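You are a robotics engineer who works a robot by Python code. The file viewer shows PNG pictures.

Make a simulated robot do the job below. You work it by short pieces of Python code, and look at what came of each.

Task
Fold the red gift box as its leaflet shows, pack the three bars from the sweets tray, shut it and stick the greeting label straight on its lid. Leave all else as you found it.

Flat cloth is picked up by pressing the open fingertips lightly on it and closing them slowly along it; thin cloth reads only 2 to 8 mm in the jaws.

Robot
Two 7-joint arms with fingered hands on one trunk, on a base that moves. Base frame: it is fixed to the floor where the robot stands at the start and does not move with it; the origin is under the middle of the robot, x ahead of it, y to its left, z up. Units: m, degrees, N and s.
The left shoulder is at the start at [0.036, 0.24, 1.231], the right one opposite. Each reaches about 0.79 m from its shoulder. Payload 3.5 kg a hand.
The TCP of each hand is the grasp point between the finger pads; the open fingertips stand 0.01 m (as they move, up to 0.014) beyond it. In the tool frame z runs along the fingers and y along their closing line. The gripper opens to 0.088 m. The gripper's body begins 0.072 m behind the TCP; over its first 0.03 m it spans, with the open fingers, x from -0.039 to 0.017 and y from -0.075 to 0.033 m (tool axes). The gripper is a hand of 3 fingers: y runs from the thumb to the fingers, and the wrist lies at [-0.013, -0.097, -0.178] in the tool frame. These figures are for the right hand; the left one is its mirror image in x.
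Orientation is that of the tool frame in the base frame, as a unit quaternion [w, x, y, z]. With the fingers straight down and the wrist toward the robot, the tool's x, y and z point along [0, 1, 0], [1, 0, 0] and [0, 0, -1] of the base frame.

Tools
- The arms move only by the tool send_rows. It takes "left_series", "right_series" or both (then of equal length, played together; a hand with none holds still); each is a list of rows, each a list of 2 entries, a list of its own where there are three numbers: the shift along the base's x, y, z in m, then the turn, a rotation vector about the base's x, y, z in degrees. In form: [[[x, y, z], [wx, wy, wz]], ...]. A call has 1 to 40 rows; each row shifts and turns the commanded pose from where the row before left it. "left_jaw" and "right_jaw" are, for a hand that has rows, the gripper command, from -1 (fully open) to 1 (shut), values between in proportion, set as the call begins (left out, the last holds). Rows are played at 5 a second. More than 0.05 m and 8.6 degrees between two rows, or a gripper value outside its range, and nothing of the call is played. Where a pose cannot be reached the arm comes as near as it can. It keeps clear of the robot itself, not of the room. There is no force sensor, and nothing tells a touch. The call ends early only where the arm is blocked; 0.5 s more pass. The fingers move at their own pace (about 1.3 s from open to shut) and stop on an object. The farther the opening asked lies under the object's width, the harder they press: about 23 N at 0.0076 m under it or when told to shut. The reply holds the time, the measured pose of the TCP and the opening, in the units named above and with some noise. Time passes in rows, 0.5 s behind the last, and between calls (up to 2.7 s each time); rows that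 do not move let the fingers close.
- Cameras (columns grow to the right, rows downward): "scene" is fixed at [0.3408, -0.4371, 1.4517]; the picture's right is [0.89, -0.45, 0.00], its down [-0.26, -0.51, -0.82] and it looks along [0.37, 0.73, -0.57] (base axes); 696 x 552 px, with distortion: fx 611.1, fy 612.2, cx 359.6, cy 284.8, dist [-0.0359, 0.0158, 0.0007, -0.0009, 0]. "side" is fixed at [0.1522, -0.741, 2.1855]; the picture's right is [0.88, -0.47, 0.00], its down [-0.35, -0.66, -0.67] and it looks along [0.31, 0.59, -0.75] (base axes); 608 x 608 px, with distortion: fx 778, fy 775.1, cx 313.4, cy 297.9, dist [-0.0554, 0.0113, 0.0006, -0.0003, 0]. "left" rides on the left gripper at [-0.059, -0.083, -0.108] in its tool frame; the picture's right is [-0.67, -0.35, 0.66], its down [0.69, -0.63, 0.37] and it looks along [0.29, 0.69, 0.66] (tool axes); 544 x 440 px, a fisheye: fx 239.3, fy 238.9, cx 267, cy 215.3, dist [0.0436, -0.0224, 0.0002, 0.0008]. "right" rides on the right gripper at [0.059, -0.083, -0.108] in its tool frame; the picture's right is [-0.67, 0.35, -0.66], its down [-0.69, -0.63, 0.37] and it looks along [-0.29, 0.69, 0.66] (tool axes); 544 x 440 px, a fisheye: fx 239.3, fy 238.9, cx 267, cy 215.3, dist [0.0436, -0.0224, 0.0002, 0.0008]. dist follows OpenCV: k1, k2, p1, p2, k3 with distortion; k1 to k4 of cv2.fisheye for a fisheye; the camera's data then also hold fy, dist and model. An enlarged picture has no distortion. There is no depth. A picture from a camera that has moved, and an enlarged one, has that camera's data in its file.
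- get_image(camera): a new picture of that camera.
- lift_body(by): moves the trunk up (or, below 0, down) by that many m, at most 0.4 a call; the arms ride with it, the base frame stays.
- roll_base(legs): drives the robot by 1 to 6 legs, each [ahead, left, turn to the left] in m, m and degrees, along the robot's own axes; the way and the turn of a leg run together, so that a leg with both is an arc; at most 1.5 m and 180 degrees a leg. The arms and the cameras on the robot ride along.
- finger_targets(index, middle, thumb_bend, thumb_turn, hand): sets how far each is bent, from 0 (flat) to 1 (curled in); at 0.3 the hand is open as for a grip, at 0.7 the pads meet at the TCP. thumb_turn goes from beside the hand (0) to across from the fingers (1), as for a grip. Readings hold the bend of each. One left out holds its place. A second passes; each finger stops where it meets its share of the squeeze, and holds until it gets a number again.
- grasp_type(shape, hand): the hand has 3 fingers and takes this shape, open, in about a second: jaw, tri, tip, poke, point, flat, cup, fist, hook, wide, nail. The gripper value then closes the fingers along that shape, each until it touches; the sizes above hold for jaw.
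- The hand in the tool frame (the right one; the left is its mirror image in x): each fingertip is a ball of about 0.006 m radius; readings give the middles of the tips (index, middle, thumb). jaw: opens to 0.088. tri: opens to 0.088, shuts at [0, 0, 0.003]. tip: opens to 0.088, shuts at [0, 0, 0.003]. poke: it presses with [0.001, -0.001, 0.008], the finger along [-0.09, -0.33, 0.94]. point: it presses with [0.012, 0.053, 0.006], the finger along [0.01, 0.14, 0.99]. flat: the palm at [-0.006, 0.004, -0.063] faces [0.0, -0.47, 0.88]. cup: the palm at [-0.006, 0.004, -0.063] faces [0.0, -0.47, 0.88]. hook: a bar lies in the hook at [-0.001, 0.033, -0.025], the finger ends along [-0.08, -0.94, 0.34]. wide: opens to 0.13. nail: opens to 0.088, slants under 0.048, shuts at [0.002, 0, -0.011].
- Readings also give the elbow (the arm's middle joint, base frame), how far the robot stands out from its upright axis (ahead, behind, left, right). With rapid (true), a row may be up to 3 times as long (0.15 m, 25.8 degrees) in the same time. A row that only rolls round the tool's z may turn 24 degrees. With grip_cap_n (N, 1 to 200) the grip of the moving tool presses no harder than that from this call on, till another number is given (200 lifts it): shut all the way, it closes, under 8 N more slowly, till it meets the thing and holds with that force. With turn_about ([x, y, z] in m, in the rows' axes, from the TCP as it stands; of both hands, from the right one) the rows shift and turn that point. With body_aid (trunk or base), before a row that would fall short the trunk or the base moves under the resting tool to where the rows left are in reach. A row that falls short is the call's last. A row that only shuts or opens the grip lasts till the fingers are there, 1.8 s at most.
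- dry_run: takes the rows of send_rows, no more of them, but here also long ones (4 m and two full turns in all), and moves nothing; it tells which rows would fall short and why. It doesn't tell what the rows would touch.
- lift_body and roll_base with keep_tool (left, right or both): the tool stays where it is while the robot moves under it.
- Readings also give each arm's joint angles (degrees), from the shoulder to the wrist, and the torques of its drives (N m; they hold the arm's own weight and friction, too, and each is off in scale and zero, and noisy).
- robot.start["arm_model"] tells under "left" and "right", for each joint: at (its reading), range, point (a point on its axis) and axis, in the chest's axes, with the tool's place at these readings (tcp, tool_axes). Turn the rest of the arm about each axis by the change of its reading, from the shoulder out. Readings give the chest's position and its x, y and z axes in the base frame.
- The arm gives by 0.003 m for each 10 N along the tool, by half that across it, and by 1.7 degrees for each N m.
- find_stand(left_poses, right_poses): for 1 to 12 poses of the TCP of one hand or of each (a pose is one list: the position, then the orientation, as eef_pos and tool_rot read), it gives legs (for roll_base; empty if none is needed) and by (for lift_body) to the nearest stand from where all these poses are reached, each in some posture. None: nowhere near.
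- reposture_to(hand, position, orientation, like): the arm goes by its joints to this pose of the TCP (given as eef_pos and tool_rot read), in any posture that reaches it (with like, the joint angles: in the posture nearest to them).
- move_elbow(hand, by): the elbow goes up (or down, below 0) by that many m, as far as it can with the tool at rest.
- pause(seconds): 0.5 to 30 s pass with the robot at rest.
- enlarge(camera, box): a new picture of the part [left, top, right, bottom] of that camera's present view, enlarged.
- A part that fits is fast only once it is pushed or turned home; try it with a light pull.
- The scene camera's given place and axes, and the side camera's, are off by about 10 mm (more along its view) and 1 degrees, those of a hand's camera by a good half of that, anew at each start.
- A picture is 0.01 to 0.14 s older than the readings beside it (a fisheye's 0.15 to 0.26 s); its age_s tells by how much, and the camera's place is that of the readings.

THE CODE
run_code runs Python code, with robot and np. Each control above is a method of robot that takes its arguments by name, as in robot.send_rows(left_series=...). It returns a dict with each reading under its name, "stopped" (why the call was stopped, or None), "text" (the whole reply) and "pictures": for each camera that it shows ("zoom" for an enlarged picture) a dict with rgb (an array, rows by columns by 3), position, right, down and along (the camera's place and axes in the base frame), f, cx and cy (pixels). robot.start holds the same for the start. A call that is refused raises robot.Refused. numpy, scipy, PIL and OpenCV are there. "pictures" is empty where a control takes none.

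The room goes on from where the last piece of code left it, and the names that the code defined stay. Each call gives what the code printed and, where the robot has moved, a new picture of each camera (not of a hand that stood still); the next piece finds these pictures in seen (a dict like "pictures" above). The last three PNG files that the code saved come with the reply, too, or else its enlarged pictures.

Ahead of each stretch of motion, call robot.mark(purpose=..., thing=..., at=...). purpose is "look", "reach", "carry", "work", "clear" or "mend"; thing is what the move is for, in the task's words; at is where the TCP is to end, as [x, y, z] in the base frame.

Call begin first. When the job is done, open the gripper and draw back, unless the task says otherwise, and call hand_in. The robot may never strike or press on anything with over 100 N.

Request:
begin()

```text
The code runs in /workdir/runs/start0.
time_s: 0.0
left_eef_pos: [0.465, 0.315, 1.0297]
left_tool_rot: [0.0, 0.707, 0.707, -0.001]
left_width: 0.0877
left_shape: jaw
left_bend: [0.3, 0.3, 0.3, 0.97]
left_fingertips: [[-0.0047, 0.0489, 0.0017], [0.0096, 0.05, 0.003], [0.0001, -0.0505, 0.0017]]
left_joint angles: [24.4, 41.4, 1.7, 120.7, 79.3, -122.4, 66.9]
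left_joint torques: [8.21, 6.14, 3.61, 2.46, -0.17, 0.15, 0.02]
left_elbow: [0.1635, 0.4279, 1.0303]
right_eef_pos: [0.4603, -0.1528, 1.0047]
right_tool_rot: [0.0, 0.708, 0.707, 0.0]
right_width: 0.0878
right_shape: jaw
right_bend: [0.3, 0.3, 0.3, 0.97]
right_fingertips: [[0.0047, 0.049, 0.0019], [-0.0087, 0.0499, 0.0027], [0.0005, -0.0501, 0.0009]]
right_joint angles: [27.6, -10.9, 0.9, 122.0, 36.7, -136.4, 50.6]
right_joint torques: [9.78, -1.13, -0.98, 3.76, 0.06, 0.29, -0.06]
right_elbow: [0.1731, -0.1699, 0.9697]
trunk travel left (down, up): [-0.307, 0.148]
robot x, y, heading: [0.0032, -0.0021, 0.0]
stands out: [0.529, 0.23, 0.505, 0.308]
chest position: [-0.009, 0.0011, 1.2315]
chest axes: [[0.9981, -0.0001, -0.0615], [0.0, 1.0, -0.001], [0.0615, 0.001, 0.9981]]
at 0 s; pictures: scene, right, left, side
```

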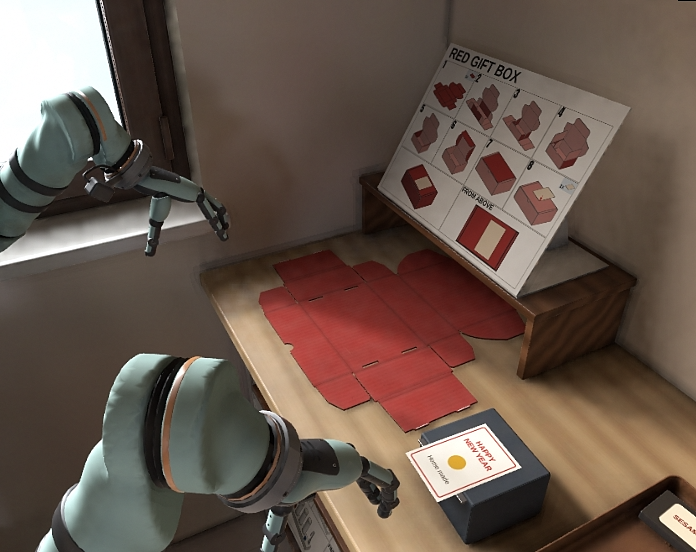

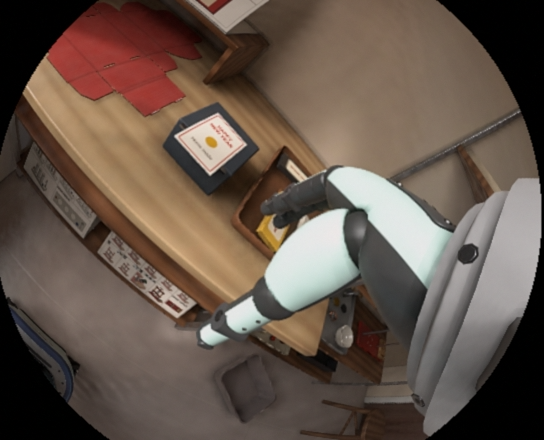

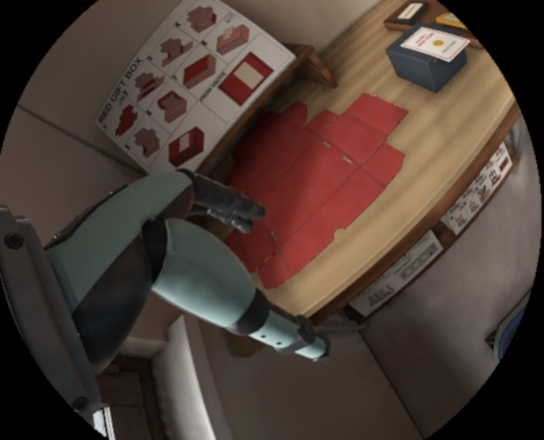

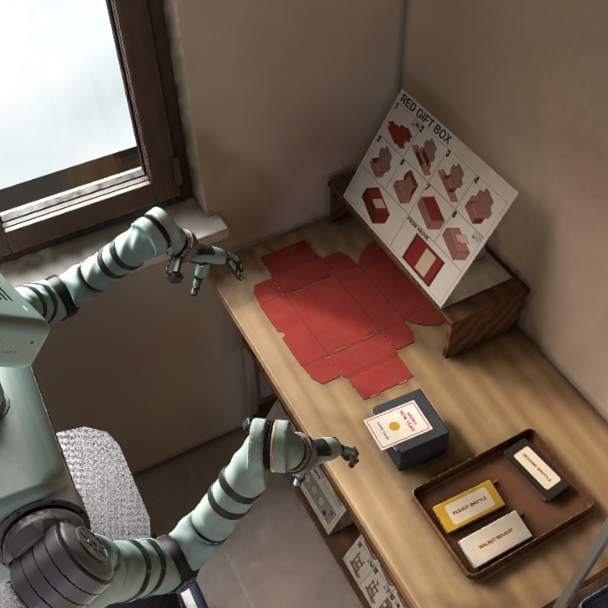

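```python
from PIL import Image
import json
def save(r, name):
    p = r['pictures']['zoom']
    Image.fromarray(p['rgb']).save(name)
    return p
print(robot.start.keys())
z1 = save(robot.enlarge(camera='scene', box=[370,30,640,300]), 'a.png')
z2 = save(robot.enlarge(camera='scene', box=[240,220,540,450]), 'b.png')
z3 = save(robot.enlarge(camera='side', box=[240,220,460,420]), 'c.png')
for z in (z1,z2,z3):
    print({k:(v if k!='rgb' else v.shape) for k,v in z.items()})
print(robot.start['arm_model'])
print(robot.start['text'])
```

```text
dict_keys(['stopped', 'text', 'time_s', 'left_eef_pos', 'left_tool_rot', 'left_width', 'left_shape', 'left_bend', 'left_fingertips', 'left_joint angles', 'left_joint torques', 'left_elbow', 'right_eef_pos', 'right_tool_rot', 'right_width', 'right_shape', 'right_bend', 'right_fingertips', 'right_joint angles', 'right_joint torques', 'right_elbow', 'trunk travel left (down, up)', 'robot x, y, heading', 'stands out', 'chest position', 'chest axes', 'pictures', 'arm_model'])
{'position': array([ 0.3408, -0.4371,  1.4517]), 'right': array([ 0.8912, -0.4537,  0.    ]), 'down': array([-0.2603, -0.5114, -0.8189]), 'along': array([ 0.3715,  0.7298, -0.5739]), 'f': 1228.9, 'cx': 51.5, 'cy': 518.5, 'age_s': 0.106, 'rgb': (549, 696, 3)}
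{'position': array([ 0.3408, -0.4371,  1.4517]), 'right': array([ 0.8912, -0.4537,  0.    ]), 'down': array([-0.2603, -0.5114, -0.8189]), 'along': array([ 0.3715,  0.7298, -0.5739]), 'f': 1411.2, 'cx': 276.8, 'cy': 158.0, 'age_s': 0.106, 'rgb': (549, 696, 3)}
{'position': array([ 0.1522, -0.741 ,  2.1855]), 'right': array([ 0.8826, -0.4701,  0.    ]), 'down': array([-0.3508, -0.6586, -0.6657]), 'along': array([ 0.313 ,  0.5875, -0.7462]), 'f': 2144.1, 'cx': 202.5, 'cy': 242.5, 'age_s': 0.055, 'rgb': (608, 608, 3)}
{'left': {'at': [24.44, 41.37, 1.7, 120.67, 79.28, -122.42, 66.86], 'range': [[-66.0, 170.0], [-23.0, 147.0], [-147.0, 147.0], [2.0, 144.0], [-164.0, 164.0], [-164.0, 164.0], [-172.0, 172.0]], 'point': [[0.0374, 0.1717, 0.0013], [0.0456, 0.2386, 0.003], [0.0798, 0.2962, -0.0576], [0.1858, 0.4277, -0.187], [0.262, 0.4044, -0.1335], [0.3756, 0.3245, 0.0025], [0.4114, 0.3246, -0.0393]], 'axis': [[0.0007, -0.955, -0.2965], [0.9096, -0.1226, 0.397], [-0.3788, -0.6375, 0.6709], [0.1978, -0.7639, -0.6143], [-0.5844, 0.4112, -0.6995], [-0.9301, -0.3405, -0.1381], [-0.6503, -0.001, 0.7597]], 'slides': [False, False, False, False, False, False, False], 'tcp': [0.4833, 0.312, -0.169], 'tool_axes': [[-0.0003, 1.0, 0.001], [0.9981, 0.0002, 0.0621], [0.0621, 0.001, -0.9981]]}, 'right': {'at': [27.61, -10.88, 0.92, 122.01, 36.68, -136.44, 50.62], 'range': [[-66.0, 170.0], [-23.0, 147.0], [-147.0, 147.0], [2.0, 144.0], [-164.0, 164.0], [-164.0, 164.0], [-172.0, 172.0]], 'point': [[0.0374, -0.1743, 0.0009], [0.0466, -0.241, 0.003], [0.0837, -0.2212, -0.0769], [0.196, -0.1714, -0.2507], [0.2687, -0.1655, -0.1884], [0.3728, -0.1681, -0.0243], [0.4086, -0.1681, -0.066]], 'axis': [[-0.0005, -0.9556, 0.2945], [-0.8852, -0.1365, -0.4447], [0.4107, 0.2194, -0.885], [0.2042, -0.9681, -0.1452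], [0.5358, -0.0136, 0.8442], [0.8336, -0.5497, 0.0545], [0.6501, 0.0005, -0.7599]], 'slides': [False, False, False, False, False, False, False], 'tcp': [0.4805, -0.1553, -0.1957], 'tool_axes': [[0.0003, 1.0, 0.0009], [0.9981, -0.0004, 0.0619], [0.0619, 0.0009, -0.9981]]}}
time_s: 0.0
left_eef_pos: [0.465, 0.315, 1.0297]
left_tool_rot: [0.0, 0.707, 0.707, -0.001]
left_width: 0.0877
left_shape: jaw
left_bend: [0.3, 0.3, 0.3, 0.97]
left_fingertips: [[-0.0047, 0.0489, 0.0017], [0.0096, 0.05, 0.003], [0.0001, -0.0505, 0.0017]]
left_joint angles: [24.4, 41.4, 1.7, 120.7, 79.3, -122.4, 66.9]
left_joint torques: [8.21, 6.14, 3.61, 2.46, -0.17, 0.15, 0.02]
left_elbow: [0.1635, 0.4279, 1.0303]
right_eef_pos: [0.4603, -0.1528, 1.0047]
right_tool_rot: [0.0, 0.708, 0.707, 0.0]
right_width: 0.0878
right_shape: jaw
right_bend: [0.3, 0.3, 0.3, 0.97]
right_fingertips: [[0.0047, 0.049, 0.0019], [-0.0087, 0.0499, 0.0027], [0.0005, -0.0501, 0.0009]]
right_joint angles: [27.6, -10.9, 0.9, 122.0, 36.7, -136.4, 50.6]
right_joint torques: [9.78, -1.13, -0.98, 3.76, 0.06, 0.29, -0.06]
right_elbow: [0.1731, -0.1699, 0.9697]
trunk travel left (down, up): [-0.307, 0.148]
robot x, y, heading: [0.0032, -0.0021, 0.0]
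stands out: [0.529, 0.23, 0.505, 0.308]
chest position: [-0.009, 0.0011, 1.2315]
chest axes: [[0.9981, -0.0001, -0.0615], [0.0, 1.0, -0.001], [0.0615, 0.001, 0.9981]]
at 0 s; pictures: a.png, b.png, c.png
```

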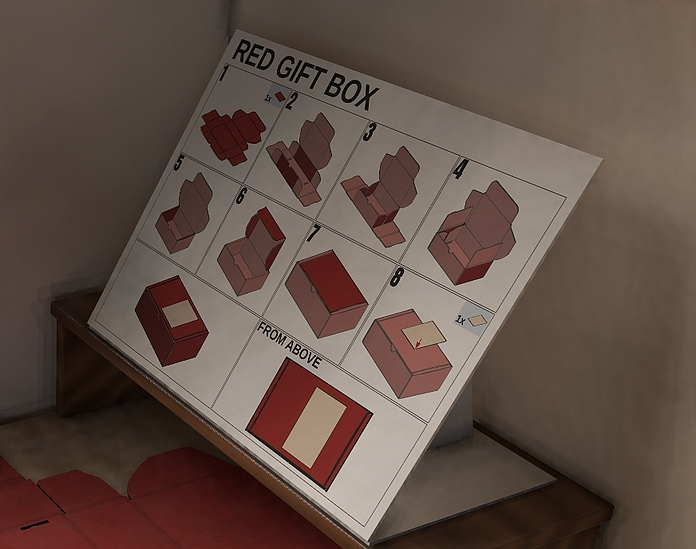

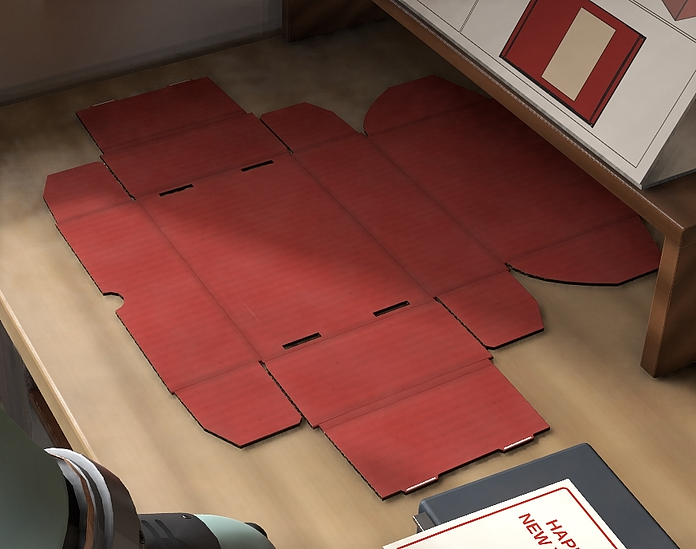

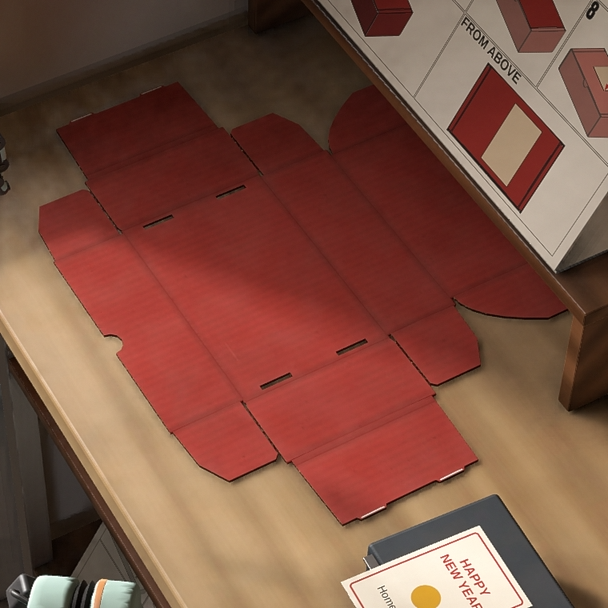

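```python
z1 = save(robot.enlarge(camera='scene', box=[410,55,520,165]), 'a.png')
z2 = save(robot.enlarge(camera='scene', box=[490,85,610,205]), 'b.png')
z3 = save(robot.enlarge(camera='scene', box=[395,105,515,215]), 'c.png')
```

```text
at 0 s; pictures: a.png, b.png, c.png
```

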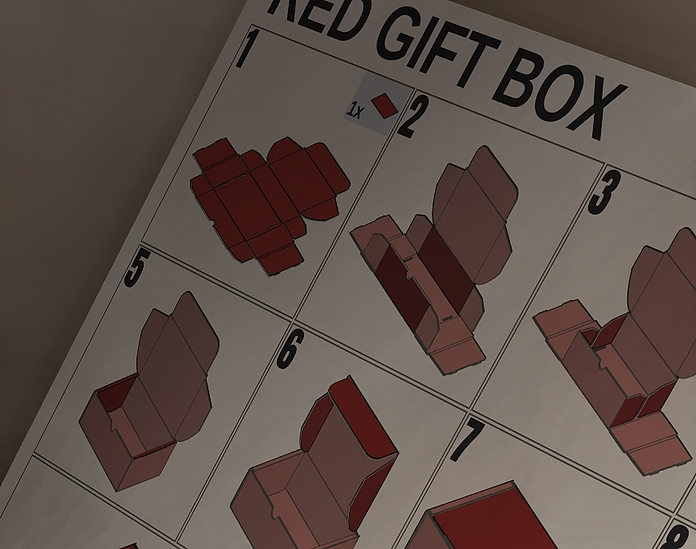

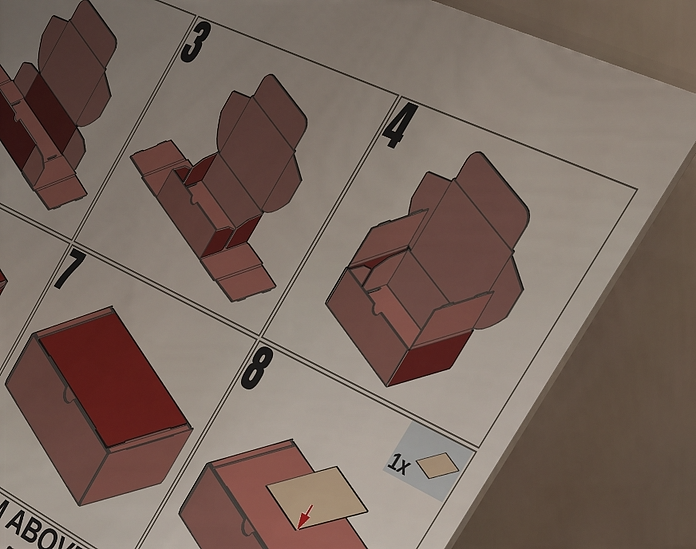

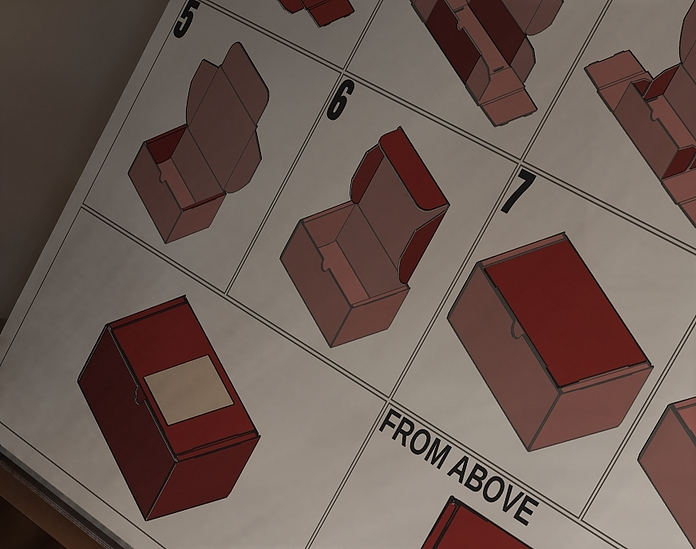

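```python
z1 = save(robot.enlarge(camera='scene', box=[440,160,590,300]), 'a.png')
z2 = save(robot.enlarge(camera='scene', box=[390,390,570,552]), 'b.png')
z3 = save(robot.enlarge(camera='side', box=[350,380,608,600]), 'c.png')
```

```text
at 0 s; pictures: a.png, b.png, c.png
```

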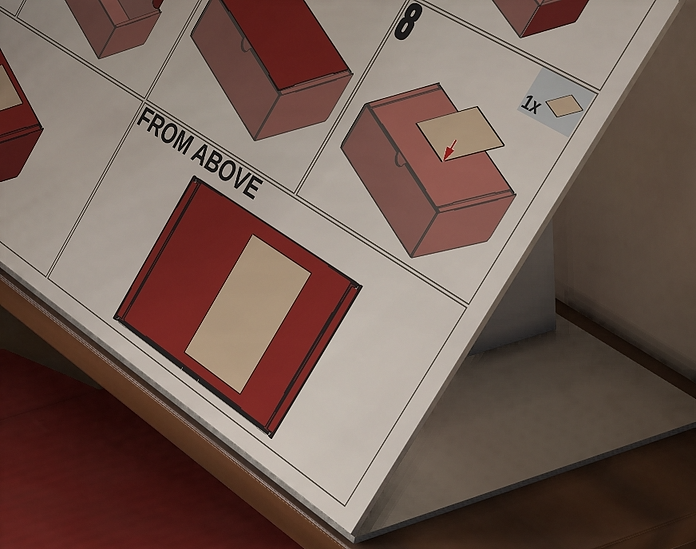

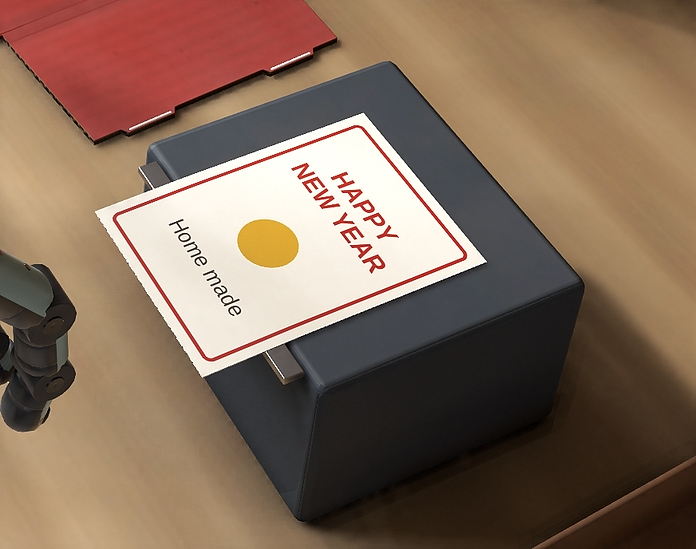

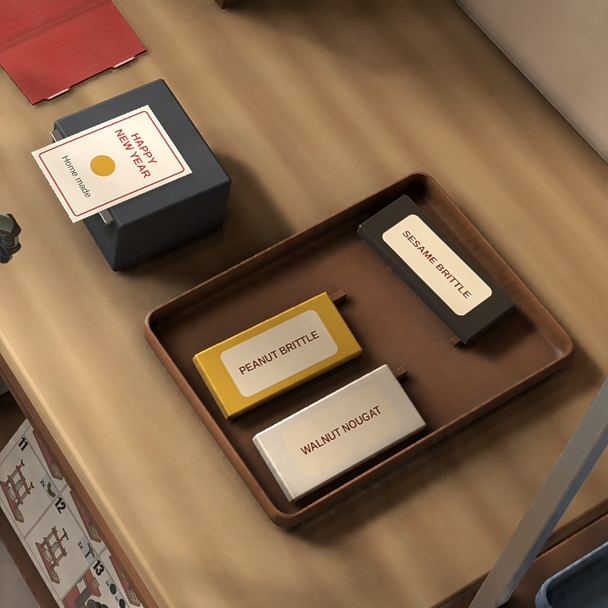

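```python
import cv2
from scipy.spatial.transform import Rotation as Rot
from scipy.optimize import least_squares
np.set_printoptions(precision=4, suppress=True, linewidth=150)
S0 = robot.start['pictures']
for k,v in S0.items(): print(k,{a:b for a,b in v.items() if a!='rgb'})
def Rc(p): return np.array([p['right'],p['down'],p['along']],float)
def ray(p,uv):
    uv=np.array(uv,float)
    fy=p.get('fy',p['f'])
    K=np.array([[p['f'],0,p['cx']],[0,fy,p['cy']],[0,0,1]])
    if 'dist' in p and p['dist'] is not None:
        if 'fish' in str(p.get('model','')):
            x=(uv[0]-p['cx'])/p['f']; y=(uv[1]-p['cy'])/fy
            td=np.hypot(x,y); k=p['dist']; t=td
            for _ in range(20):
                t=t-(t*(1+k[0]*t**2+k[1]*t**4+k[2]*t**6+k[3]*t**8)-td)/(1+3*k[0]*t**2+5*k[1]*t**4+7*k[2]*t**6+9*k[3]*t**8)
            d=np.array([np.sin(t)*x/max(td,1e-9),np.sin(t)*y/max(td,1e-9),np.cos(t)])
        else:
            n=cv2.undistortPoints(uv.reshape(1,1,2),K,np.array(p['dist'],float)).ravel()
            d=np.array([n[0],n[1],1])
    else:
        d=np.array([(uv[0]-p['cx'])/p['f'],(uv[1]-p['cy'])/fy,1])
    d=Rc(p).T@d
    return np.array(p['position'],float), d/np.linalg.norm(d)
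def proj(p,X):
    X=np.array(X,float); sh=X.shape[:-1]
    c=(X.reshape(-1,3)-np.array(p['position']))@Rc(p).T
    fy=p.get('fy',p['f'])
    if 'dist' in p and p['dist'] is not None:
        k=p['dist']
        if 'fish' in str(p.get('model','')):
            r=np.hypot(c[:,0],c[:,1]); t=np.arctan2(r,c[:,2])
            td=t*(1+k[0]*t**2+k[1]*t**4+k[2]*t**6+k[3]*t**8)
            x=td*c[:,0]/np.maximum(r,1e-9); y=td*c[:,1]/np.maximum(r,1e-9)
        else:
            a=c[:,0]/c[:,2]; b=c[:,1]/c[:,2]; r2=a*a+b*b
            g=1+k[0]*r2+k[1]*r2**2+k[4]*r2**3
            x=a*g+2*k[2]*a*b+k[3]*(r2+2*a*a); y=b*g+k[2]*(r2+2*b*b)+2*k[3]*a*b
    else:
        x=c[:,0]/c[:,2]; y=c[:,1]/c[:,2]
    return np.stack([x*p['f']+p['cx'],y*fy+p['cy']],-1).reshape(*sh,2)
def tri(obs):
    A=np.zeros((3,3)); b=np.zeros(3); rs=[]
    for p,uv in obs:
        o,d=ray(p,uv); M=np.eye(3)-np.outer(d,d); A+=M; b+=M@o; rs.append((o,M))
    X=np.linalg.solve(A,b)
    return X,[round(float(np.linalg.norm(M@(X-o))),4) for o,M in rs]
def onz(p,uv,z):
    o,d=ray(p,uv); return o+d*(z-o[2])/d[2]
zs=robot.enlarge(camera='scene', box=[240,220,540,450])['pictures']['zoom']
zd=robot.enlarge(camera='side', box=[240,220,460,420])['pictures']['zoom']
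for n,a,b in [('FR',(262,362),(244,403)),('BR',(436,298),(390,336)),('FL',(135,199),(122,232)),('BL',(292,152),(262,174)),('rtip1',(383,498),(343,524)),('rtip2',(550,429),(479,461)),('ltip1',(77,112),(57,130)),('ltip2',(207,77),(178,82))]:
    print(n,tri([(zs,a),(zd,b)]))
```

```text
scene {'position': array([ 0.3408, -0.4371,  1.4517]), 'right': array([ 0.8912, -0.4537,  0.    ]), 'down': array([-0.2603, -0.5114, -0.8189]), 'along': array([ 0.3715,  0.7298, -0.5739]), 'f': 611.1, 'cx': 359.6, 'cy': 284.8, 'fy': 612.2, 'dist': array([-0.0359,  0.0158,  0.0007, -0.0009,  0.    ]), 'model': 'radial', 'age_s': 0.106}
right {'position': array([ 0.3773, -0.094 ,  1.1142]), 'right': array([ 0.3501, -0.6684,  0.6563]), 'down': array([-0.6312, -0.6861, -0.362 ]), 'along': array([ 0.6921, -0.2875, -0.662 ]), 'f': 239.3, 'cx': 267.0, 'cy': 215.3, 'fy': 238.9, 'dist': array([ 0.0436, -0.0224,  0.0002,  0.0008]), 'model': 'fisheye', 'age_s': 0.19}
left {'position': array([0.3807, 0.2548, 1.1384]), 'right': array([-0.3505, -0.6704, -0.6539]), 'down': array([-0.6307,  0.6852, -0.3644]), 'along': array([ 0.6923,  0.2846, -0.663 ]), 'f': 239.3, 'cx': 267.0, 'cy': 215.3, 'fy': 238.9, 'dist': array([ 0.0436, -0.0224,  0.0002,  0.0008]), 'model': 'fisheye', 'age_s': 0.216}
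side {'position': array([ 0.1522, -0.741 ,  2.1855]), 'right': array([ 0.8826, -0.4701,  0.    ]), 'down': array([-0.3508, -0.6586, -0.6657]), 'along': array([ 0.313 ,  0.5875, -0.7462]), 'f': 778.0, 'cx': 313.4, 'cy': 297.9, 'fy': 775.1, 'dist': array([-0.0554,  0.0113,  0.0006, -0.0003,  0.    ]), 'model': 'radial', 'age_s': 0.055}
FR (array([0.6638, 0.1829, 0.7999]), [0.0171, 0.0171])
BR (array([0.8326, 0.2265, 0.75  ]), [0.0164, 0.0164])
FL (array([0.6579, 0.3916, 0.8021]), [0.0178, 0.0178])
BL (array([0.8142, 0.425 , 0.7722]), [0.0182, 0.0182])
rtip1 (array([0.6948, 0.0727, 0.7555]), [0.0162, 0.0162])
rtip2 (array([0.8545, 0.1068, 0.7047]), [0.0145, 0.0145])
ltip1 (array([0.6617, 0.5302, 0.8014]), [0.018, 0.018])
ltip2 (array([0.7965, 0.5566, 0.7812]), [0.0191, 0.0191])
at 0 s; pictures: 011_zoom.png, 012_zoom.png
```

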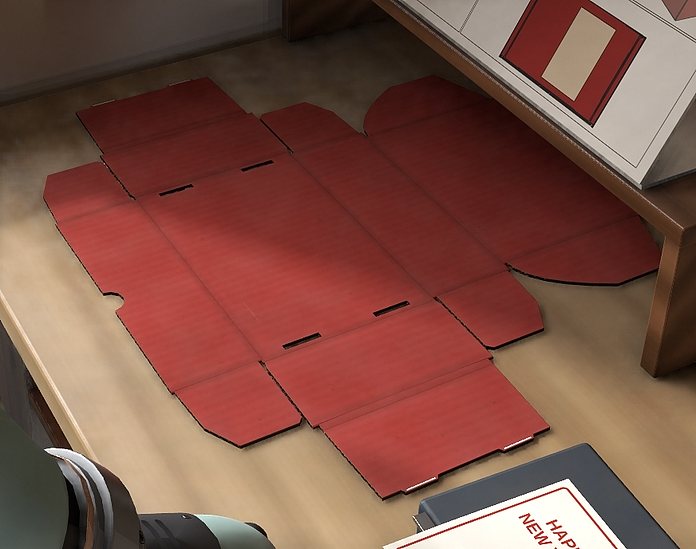

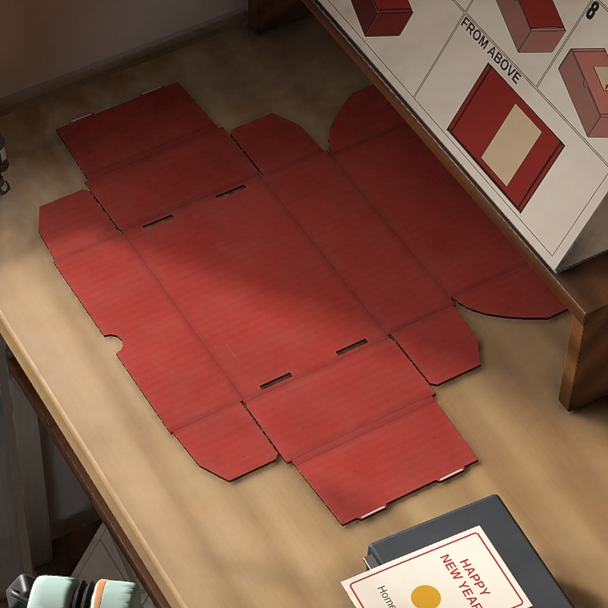

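```python
zl=save(robot.enlarge(camera='left', box=[210,80,430,300]),'a.png')
zr=save(robot.enlarge(camera='right', box=[30,0,270,200]),'b.png')
zl2=save(robot.enlarge(camera='left', box=[350,0,490,120]),'c.png')
for z in (zl,zr,zl2):
    print({k:(v if k!='rgb' else v.shape) for k,v in z.items()})
```

```text
{'position': array([0.3807, 0.2548, 1.1384]), 'right': array([-0.3505, -0.6704, -0.6539]), 'down': array([-0.6307,  0.6852, -0.3644]), 'along': array([ 0.6923,  0.2846, -0.663 ]), 'f': 457.5, 'cx': 125.7, 'cy': 345.2, 'age_s': 0.216, 'rgb': (544, 544, 3)}
{'position': array([ 0.3773, -0.094 ,  1.1142]), 'right': array([ 0.3501, -0.6684,  0.6563]), 'down': array([-0.6312, -0.6861, -0.362 ]), 'along': array([ 0.6921, -0.2875, -0.662 ]), 'f': 251.7, 'cx': 539.6, 'cy': 539.6, 'age_s': 0.19, 'rgb': (544, 544, 3)}
{'position': array([0.3807, 0.2548, 1.1384]), 'right': array([-0.3505, -0.6704, -0.6539]), 'down': array([-0.6307,  0.6852, -0.3644]), 'along': array([ 0.6923,  0.2846, -0.663 ]), 'f': 308.0, 'cx': -116.8, 'cy': 660.4, 'age_s': 0.216, 'rgb': (544, 544, 3)}
at 0 s; pictures: a.png, b.png, c.png
```

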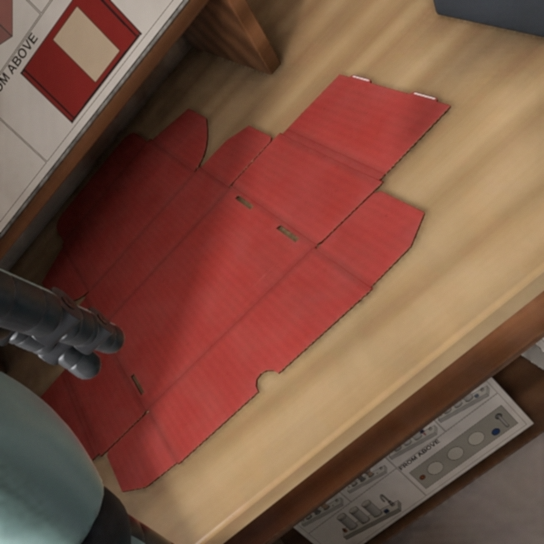

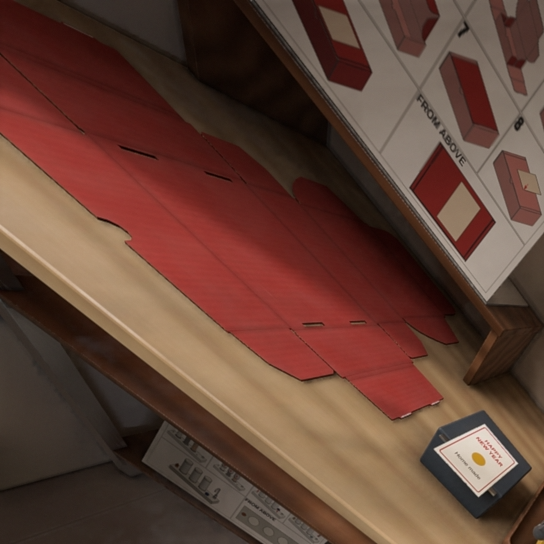

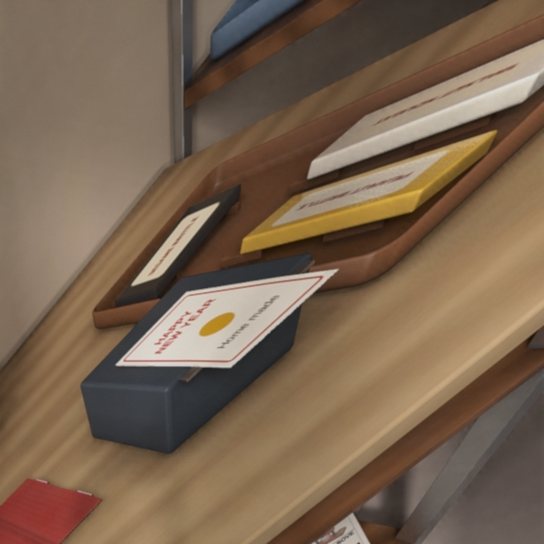

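```python
def zoom(cam,box,name=None):
    p=robot.enlarge(camera=cam, box=[int(b) for b in box])['pictures']['zoom']
    if name: Image.fromarray(p['rgb']).save(name)
    return p
def tips(r,h):
    R=Rot.from_quat(np.roll(r[h+'_tool_rot'],-1)); return R.apply(np.array(r[h+'_fingertips']))+np.array(r[h+'_eef_pos'])
def draw(p,pts,name,col=(0,255,0),gain=1.0,lines=None):
    im=np.clip(p['rgb'].astype(float)*gain,0,255).astype(np.uint8).copy()
    for X in pts:
        u=proj(p,X); cv2.drawMarker(im,(int(round(u[0])),int(round(u[1]))),col,cv2.MARKER_CROSS,9,1)
    Image.fromarray(im).save(name)
tl=tips(robot.start,'left'); tr=tips(robot.start,'right'); print(tl,tr)
za=zoom('scene',[130,170,250,265]); draw(za,tl,'a.png',gain=1.5)
zb=zoom('side',[160,220,270,330]); draw(zb,tl,'b.png',gain=1.5)
zc=zoom('side',[270,410,380,520]); draw(zc,tr,'c.png',gain=1.5)
print(proj(za,tl),proj(zb,tl),proj(zc,tr))
```

```text
[[0.5139 0.3103 1.0279]
 [0.515  0.3246 1.0266]
 [0.4145 0.3151 1.0281]] [[ 0.5093 -0.1482  1.0028]
 [ 0.5102 -0.1616  1.002 ]
 [ 0.4102 -0.1522  1.0038]]
[[564.9549 332.2501]
 [552.7873 310.2108]
 [144.7323 418.6643]] [[376.3856 300.1949]
 [363.9025 277.2118]
 [122.2581 384.1349]] [[355.4987 244.6507]
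 [378.6219 277.9485]
 [ 80.6411 386.5174]]
at 0 s; pictures: a.png, b.png, c.png
```

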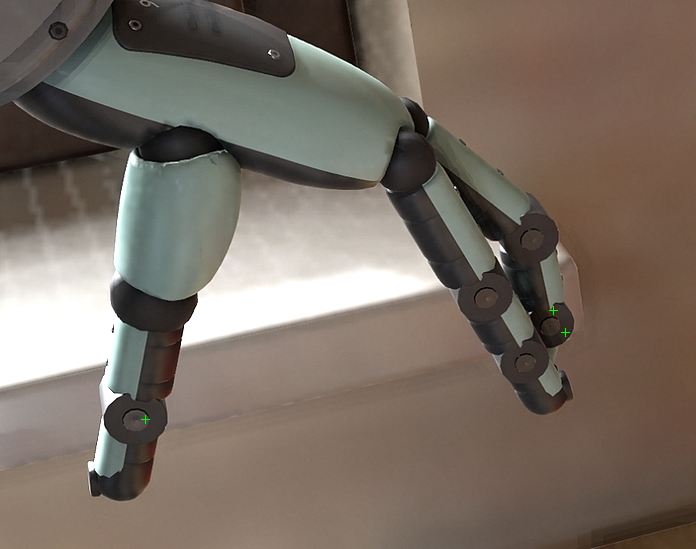

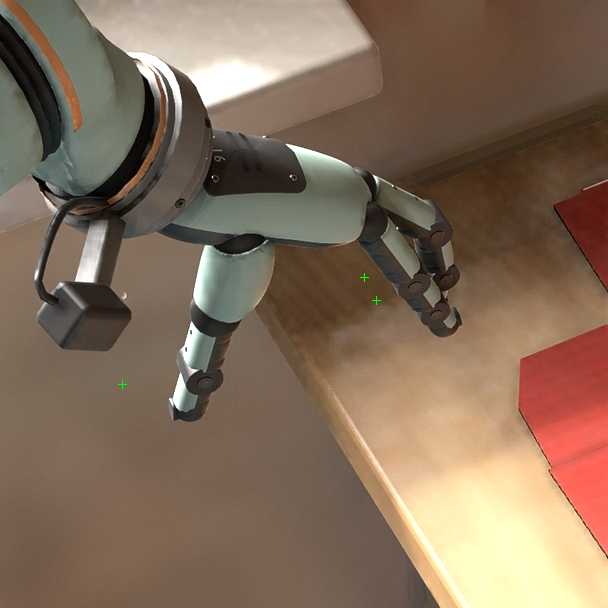

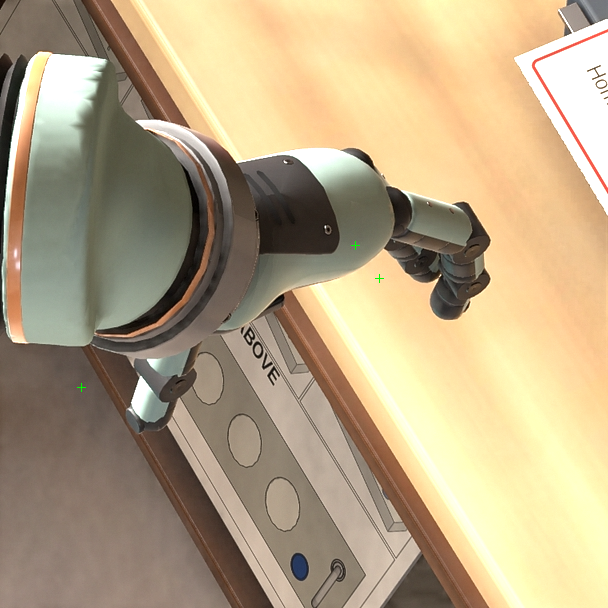

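```python
ze=zoom('scene',[340,400,540,552],'a.png')
zf=zoom('side',[350,370,470,490],'b.png')
zg=zoom('right',[150,90,280,210],'c.png')
```

```text
at 0 s; pictures: a.png, b.png, c.png
```

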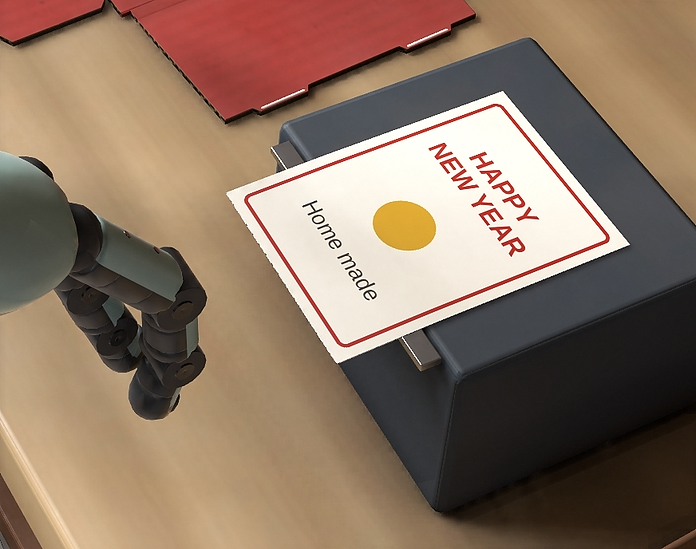

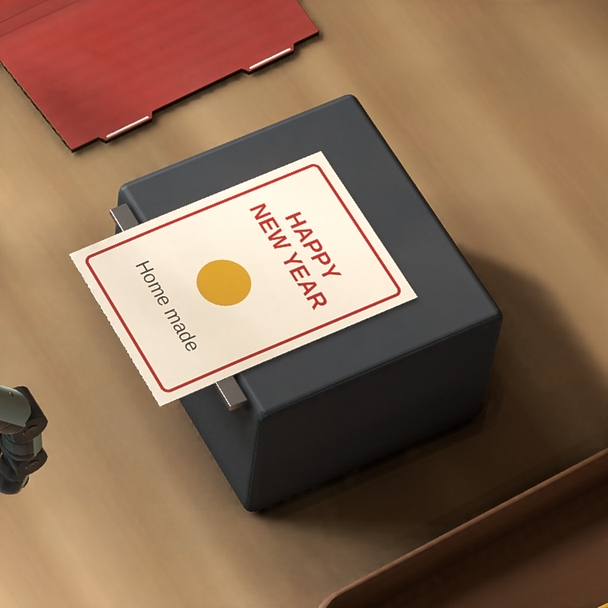

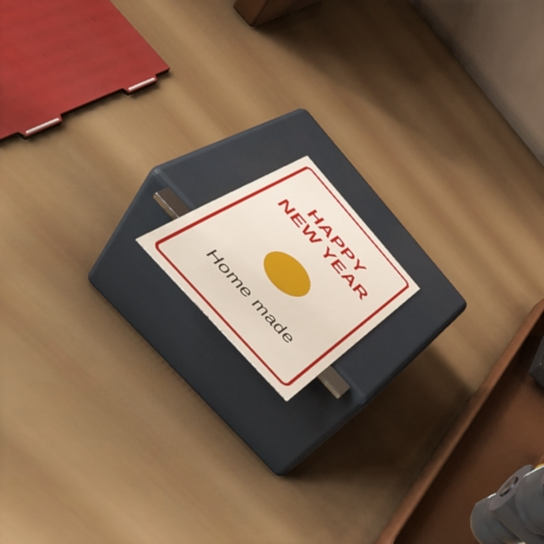

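```python
zh=zoom('scene',[350,30,650,390],'a.png')
zi=zoom('side',[310,80,540,370],'b.png')
zj=zoom('left',[80,0,350,190],'c.png')
```

```text
at 0 s; pictures: a.png, b.png, c.png
```

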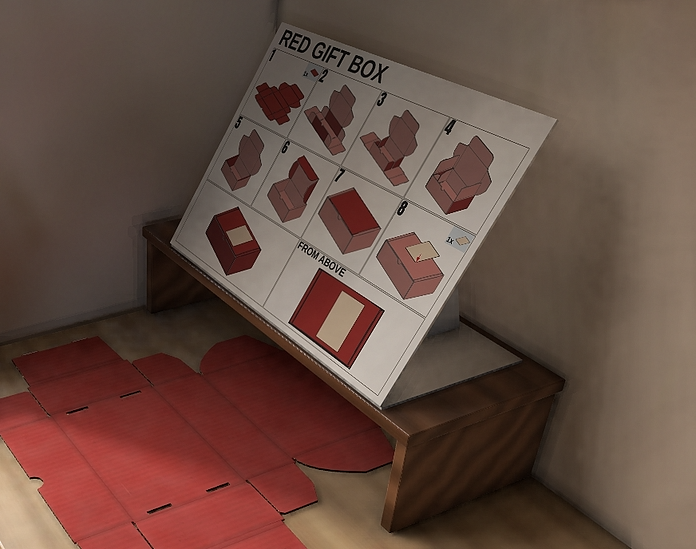

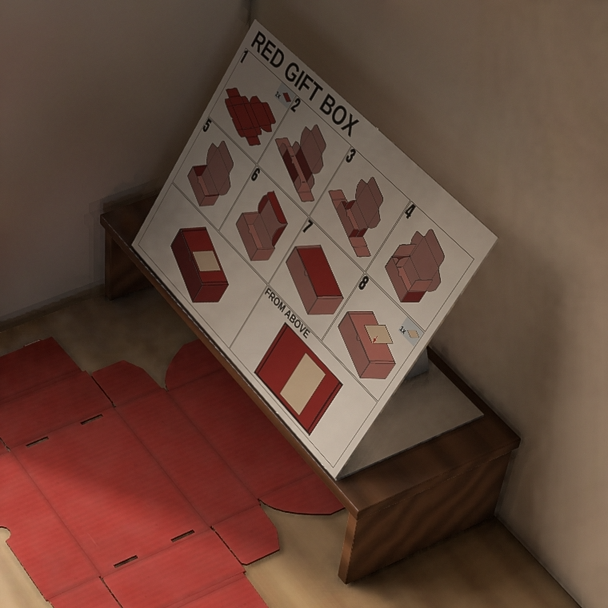

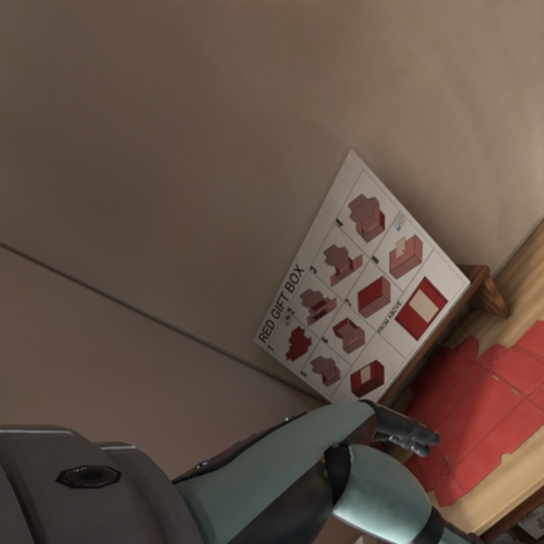

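```python
zk=zoom('left',[200,170,370,380]); draw(zk,tl,'a.png',gain=1.5)
zm=zoom('right',[170,170,340,380]); draw(zm,tr,'b.png',gain=1.5)
print(proj(zk,tl),proj(zm,tr))
```

```text
[[187.2577  86.6636]
 [163.5392 113.1708]
 [308.5863 371.3497]] [[333.0624  86.4918]
 [356.4377 111.5357]
 [206.664  371.7528]]
at 0 s; pictures: a.png, b.png
```

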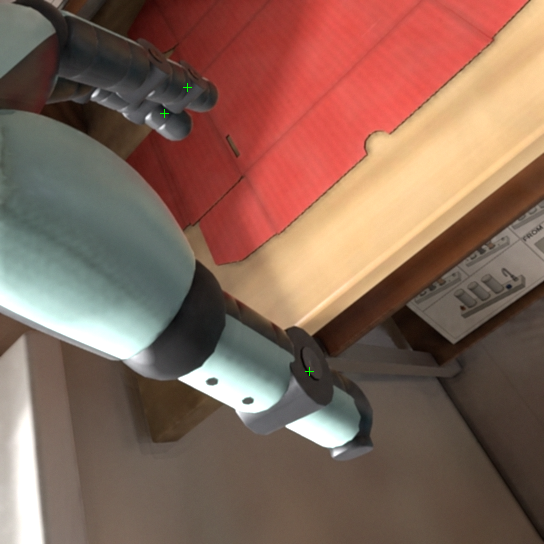

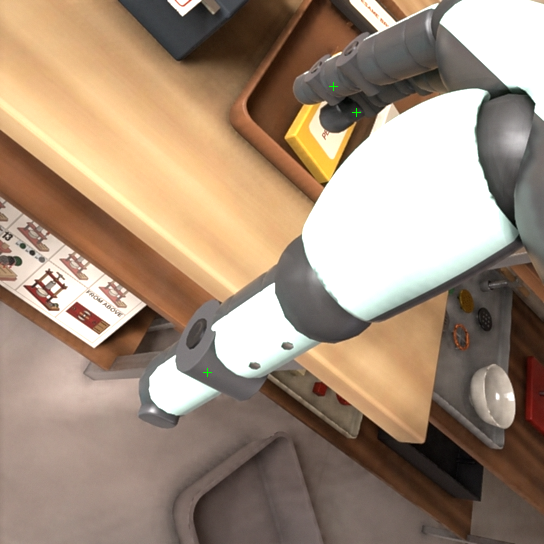

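```python
CAM={'scene':0,'side':1,'left':2,'right':3}
def camof(p):
    pos=np.array(p['position'])
    if np.linalg.norm(pos-S0['scene']['position'])<1e-3: return 'scene'
    if np.linalg.norm(pos-S0['side']['position'])<1e-3: return 'side'
    return None
def corr(p,x):
    # x: position shift (camera axes), rotation (camera axes)
    R=Rc(p); q=dict(p)
    q['position']=np.array(p['position'])+R.T@x[:3]
    R2=Rot.from_rotvec(x[3:6]).as_matrix().T@R
    q['right'],q['down'],q['along']=R2
    return q
pts={
'rtip1':[('scene',zs,(383,498)),('side',zd,(343,524)),('left',zl,(451,106)),('right',zr,(392,419)),('scene',ze,(226,122)),('side',zf,(72,150))],
'rtip2':[('scene',zs,(550,429)),('side',zd,(479,461)),('left',zl,(339,75)),('right',zr,(443,399)),('right',zg,(170,69)),('scene',ze,(475,15)),('side',zf,(319,32))],
'FR':[('scene',zs,(262,362)),('side',zd,(244,403)),('left',zl,(317,247)),('right',zr,(290,329))],
'FL':[('scene',zs,(135,199)),('side',zd,(122,232)),('left',zl,(148,411)),('right',zr,(83,131))],
'BR':[('scene',zs,(436,298)),('side',zd,(390,336)),('left',zl,(231,186))],
'BL':[('scene',zs,(292,152)),('side',zd,(262,174))],
'sRF':[('scene',zs,(302,341)),('side',zd,(276,381)),('left',zl,(287,233)),('right',zr,(314,324))],
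'sRB':[('scene',zs,(392,309)),('side',zd,(352,346)),('left',zl,(244,202)),('right',zr,(358,322))],
'sLF':[('scene',zs,(176,190)),('side',zd,(158,221)),('left',zl,(137,384)),('right',zr,(138,152))],
'sLB':[('scene',zs,(257,166)),('side',zd,(230,191)),('right',zr,(218,176))],
'earFR':[('scene',zs,(241,445)),('side',zd,(231,480)),('left',zl,(425,212)),('right',zr,(302,379))],
'ltip1':[('scene',zs,(77,112)),('side',zd,(57,130))],
'ltip2':[('scene',zs,(207,77)),('side',zd,(178,82))],
'lab1':[('scene',ze,(226,193)),('side',zf,(69,253)),('right',zg,(135,239)),('left',zl2,(230,367))],
'lab2':[('scene',ze,(503,91)),('side',zf,(321,151)),('right',zg,(307,156)),('left',zl2,(117,365))],
'lab3':[('scene',ze,(630,245)),('side',zf,(417,297)),('right',zg,(420,289)),('left',zl2,(186,292))],
'lab4':[('scene',ze,(337,364)),('side',zf,(160,406)),('right',zg,(287,401)),('left',zl2,(338,269))],
'labc':[('scene',ze,(404,226)),('side',zf,(224,283)),('right',zg,(287,274)),('left',zl2,(217,324))],
'lfTL':[('scene',zh,(283,23)),('side',zi,(256,19)),('left',zj,(253,341))],
'lfTR':[('scene',zh,(556,119)),('side',zi,(496,238)),('left',zj,(351,149))],
'lfBR':[('scene',zh,(380,408)),('side',zi,(335,478)),('left',zj,(470,283)),('right',zr,(486,302))],
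}
plane=['rtip1','rtip2','FR','FL','BR','BL','sRF','sRB','sLF','sLB','earFR','ltip1','ltip2']
known=[('scene',za,(122,478),tl[2]),('scene',za,(542,393),tl[0]),('side',zb,(189,406),tl[2]),('side',zb,(443,321),tl[0]),
('side',zc,(148,415),tr[2]),('side',zc,(447,303),tr[1]),('scene',ze,(152,398),tr[1]),
('left',zk,(345,422),tl[2]),('left',zk,(202,96),tl[0]),('left',zk,(176,126),tl[1]),
('right',zm,(163,398),tr[2]),('right',zm,(308,88),tr[0]),('right',zm,(336,117),tr[1])]
names=list(pts)
def BA(free_dz):
    X0=np.array([tri([(p,uv) for c,p,uv in pts[n]])[0] for n in names])
    def res(v):
        C=v[:24].reshape(4,6); zt=v[24]; dz=v[25]; X=v[26:].reshape(-1,3); r=[]
        for n,Xi in zip(names,X):
            for c,p,uv in pts[n]:
                r+=list((proj(corr(p,C[CAM[c]]),Xi)-uv)/1.0)
            if n in plane: r.append((Xi[2]-zt)/0.0005)
        for c,p,uv,Xi in known:
            r+=list((proj(corr(p,C[CAM[c]]),Xi+[0,0,-dz])-uv)/5.0)
        for i in range(4):
            s=1 if i<2 else 0.6
            r+=list(C[i,:3]/(s*np.array([0.008,0.008,0.015])))+list(C[i,3:]/(s*np.radians(0.8)))
        r.append(dz/(0.05 if free_dz else 1e-4))
        return np.array(r)
    s=least_squares(res,np.r_[np.zeros(24),0.78,0,X0.ravel()],loss='soft_l1',f_scale=2,x_scale=0.01)
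    C=s.x[:24].reshape(4,6)
    print('cost',s.cost,'zt',s.x[24],'dz',s.x[25]); print(np.c_[C[:,:3],np.degrees(C[:,3:])])
    X=dict(zip(names,s.x[26:].reshape(-1,3)))
    print(np.round(s.fun[-(24+1+2*len(known)):-25],1))
    return C,X,s
C,X,s=BA(False)
for n in names: print(n,X[n])
C2,X2,s2=BA(True)
for n in names: print(n,X2[n])
```

```text
cost 22.949903780871114 zt 0.8034471804826931 dz 3.040234002053176e-06
[[ 0.0044 -0.0018  0.0017  0.8699  0.0725 -0.1106]
 [-0.0017 -0.0052  0.0034  0.0848 -0.8236  0.1013]
 [-0.0059 -0.0031  0.0104  0.4157  0.0435 -0.4131]
 [ 0.0071 -0.0001  0.0044  0.8676  0.3559  0.0606]]
[-0.4 -0.2  0.1 -0.4 -0.1 -0.  -0.2  0.   0.1 -0.5  0.1  0.1 -0.2  0.  -0.1 -0.5  0.1  0.5  0.2  0.   0.4 -0.9  0.4  1.2 -0.3  0.5]
rtip1 [0.6718 0.0591 0.8034]
rtip2 [0.7975 0.0622 0.8032]
FR [0.6606 0.2007 0.8033]
FL [0.6553 0.4139 0.8035]
BR [0.8012 0.204  0.8035]
BL [0.7963 0.4173 0.8034]
sRF [0.6949 0.2069 0.8035]
sRB [0.7676 0.2088 0.8035]
sLF [0.6894 0.4101 0.8035]
sLB [0.7615 0.4121 0.8034]
earFR [0.6147 0.1368 0.8037]
ltip1 [0.6591 0.5544 0.8035]
ltip2 [0.784  0.5579 0.8034]
lab1 [ 0.6189 -0.0246  0.876 ]
lab2 [ 0.7321 -0.0305  0.8768]
lab3 [ 0.7286 -0.1059  0.8767]
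lab4 [ 0.6151 -0.1004  0.8762]
labc [ 0.6651 -0.0651  0.877 ]
lfTL [1.0302 0.5324 1.1927]
lfTR [1.0337 0.1144 1.1943]
lfBR [0.8855 0.1116 0.9336]
cost 22.13796842221186 zt 0.7979799563688548 dz 0.005213475320849314
[[ 0.0044  0.0018  0.0044  0.8171  0.0714 -0.092 ]
 [-0.0016 -0.0035  0.0065  0.0221 -0.827   0.118 ]
 [-0.0027 -0.0013  0.0139  0.3981  0.0832 -0.4154]
 [ 0.0038  0.0016  0.0076  0.8146  0.3509  0.0367]]
[-0.4 -0.1  0.  -0.4 -0.1  0.  -0.2  0.1  0.2 -0.5  0.   0.1 -0.2  0.  -0.  -0.4  0.1  0.5  0.2  0.   0.3 -0.9  0.3  1.2 -0.4  0.5]
rtip1 [0.6718 0.059  0.7979]
rtip2 [0.7976 0.062  0.7977]
FR [0.6606 0.2006 0.7978]
FL [0.6553 0.4138 0.7981]
BR [0.8013 0.2039 0.798 ]
BL [0.7963 0.4171 0.798 ]
sRF [0.6949 0.2068 0.7981]
sRB [0.7676 0.2087 0.798 ]
sLF [0.6894 0.4101 0.798 ]
sLB [0.7615 0.4119 0.7979]
earFR [0.6147 0.1368 0.7983]
ltip1 [0.659  0.5542 0.798 ]
ltip2 [0.7839 0.5576 0.798 ]
lab1 [ 0.6188 -0.0247  0.8707]
lab2 [ 0.7322 -0.0306  0.8715]
lab3 [ 0.7287 -0.1061  0.8713]
lab4 [ 0.6151 -0.1005  0.8709]
labc [ 0.6651 -0.0652  0.8717]
lfTL [1.0306 0.5327 1.187 ]
lfTR [1.0341 0.1145 1.1888]
lfBR [0.8857 0.1116 0.9282]
at 0 s; pictures: none, as the robot has not moved
```

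```python
CC={c:C[CAM[c]].copy() for c in CAM}
def cz(cam,box,name=None,gain=1.0):
    p=corr(zoom(cam,box),CC[cam])
    if name: Image.fromarray(np.clip(p['rgb']*float(gain),0,255).astype(np.uint8)).save(name)
    return p
def rect(p,x0,x1,y0,y1,z,res=0.0006,gain=1.5,grid=0.05,name=None):
    # picture: up = +x, left = +y
    xs=np.arange(x1,x0,-res); ys=np.arange(y1,y0,-res)
    G=np.stack(list(np.meshgrid(xs,ys,indexing='ij'))+[np.full((len(xs),len(ys)),z)],-1)
    u=proj(p,G).astype(np.float32)
    im=cv2.remap(np.ascontiguousarray(p['rgb']),u[...,0],u[...,1],cv2.INTER_CUBIC)
    im=np.clip(im*float(gain),0,255).astype(np.uint8)
    if grid:
        for x in np.arange(np.ceil(x0/grid)*grid,x1,grid):
            i=int(round((x1-x)/res)); im[max(i,0):i+1,::4]=(0,255,255); cv2.putText(im,'%.2f'%x,(2,i-2),0,0.4,(0,255,255),1)
        for y in np.arange(np.ceil(y0/grid)*grid,y1,grid):
            j=int(round((y1-y)/res)); im[::4,max(j,0):j+1]=(0,255,255); cv2.putText(im,'%.2f'%y,(j+2,12),0,0.4,(0,255,255),1)
    if name: Image.fromarray(im).save(name)
    return im
p1=cz('scene',[190,220,560,460]); rect(p1,0.5,1.1,0.0,0.66,0.8034,name='a.png',res=0.0007)
p2=cz('left',[200,70,440,310]); rect(p2,0.5,1.1,0.0,0.66,0.8034,name='b.png',res=0.0007)
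p3=cz('side',[200,200,480,420]); rect(p3,0.5,1.1,0.0,0.66,0.8034,name='c.png',res=0.0007)
```

```text
at 0 s; pictures: a.png, b.png, c.png
```

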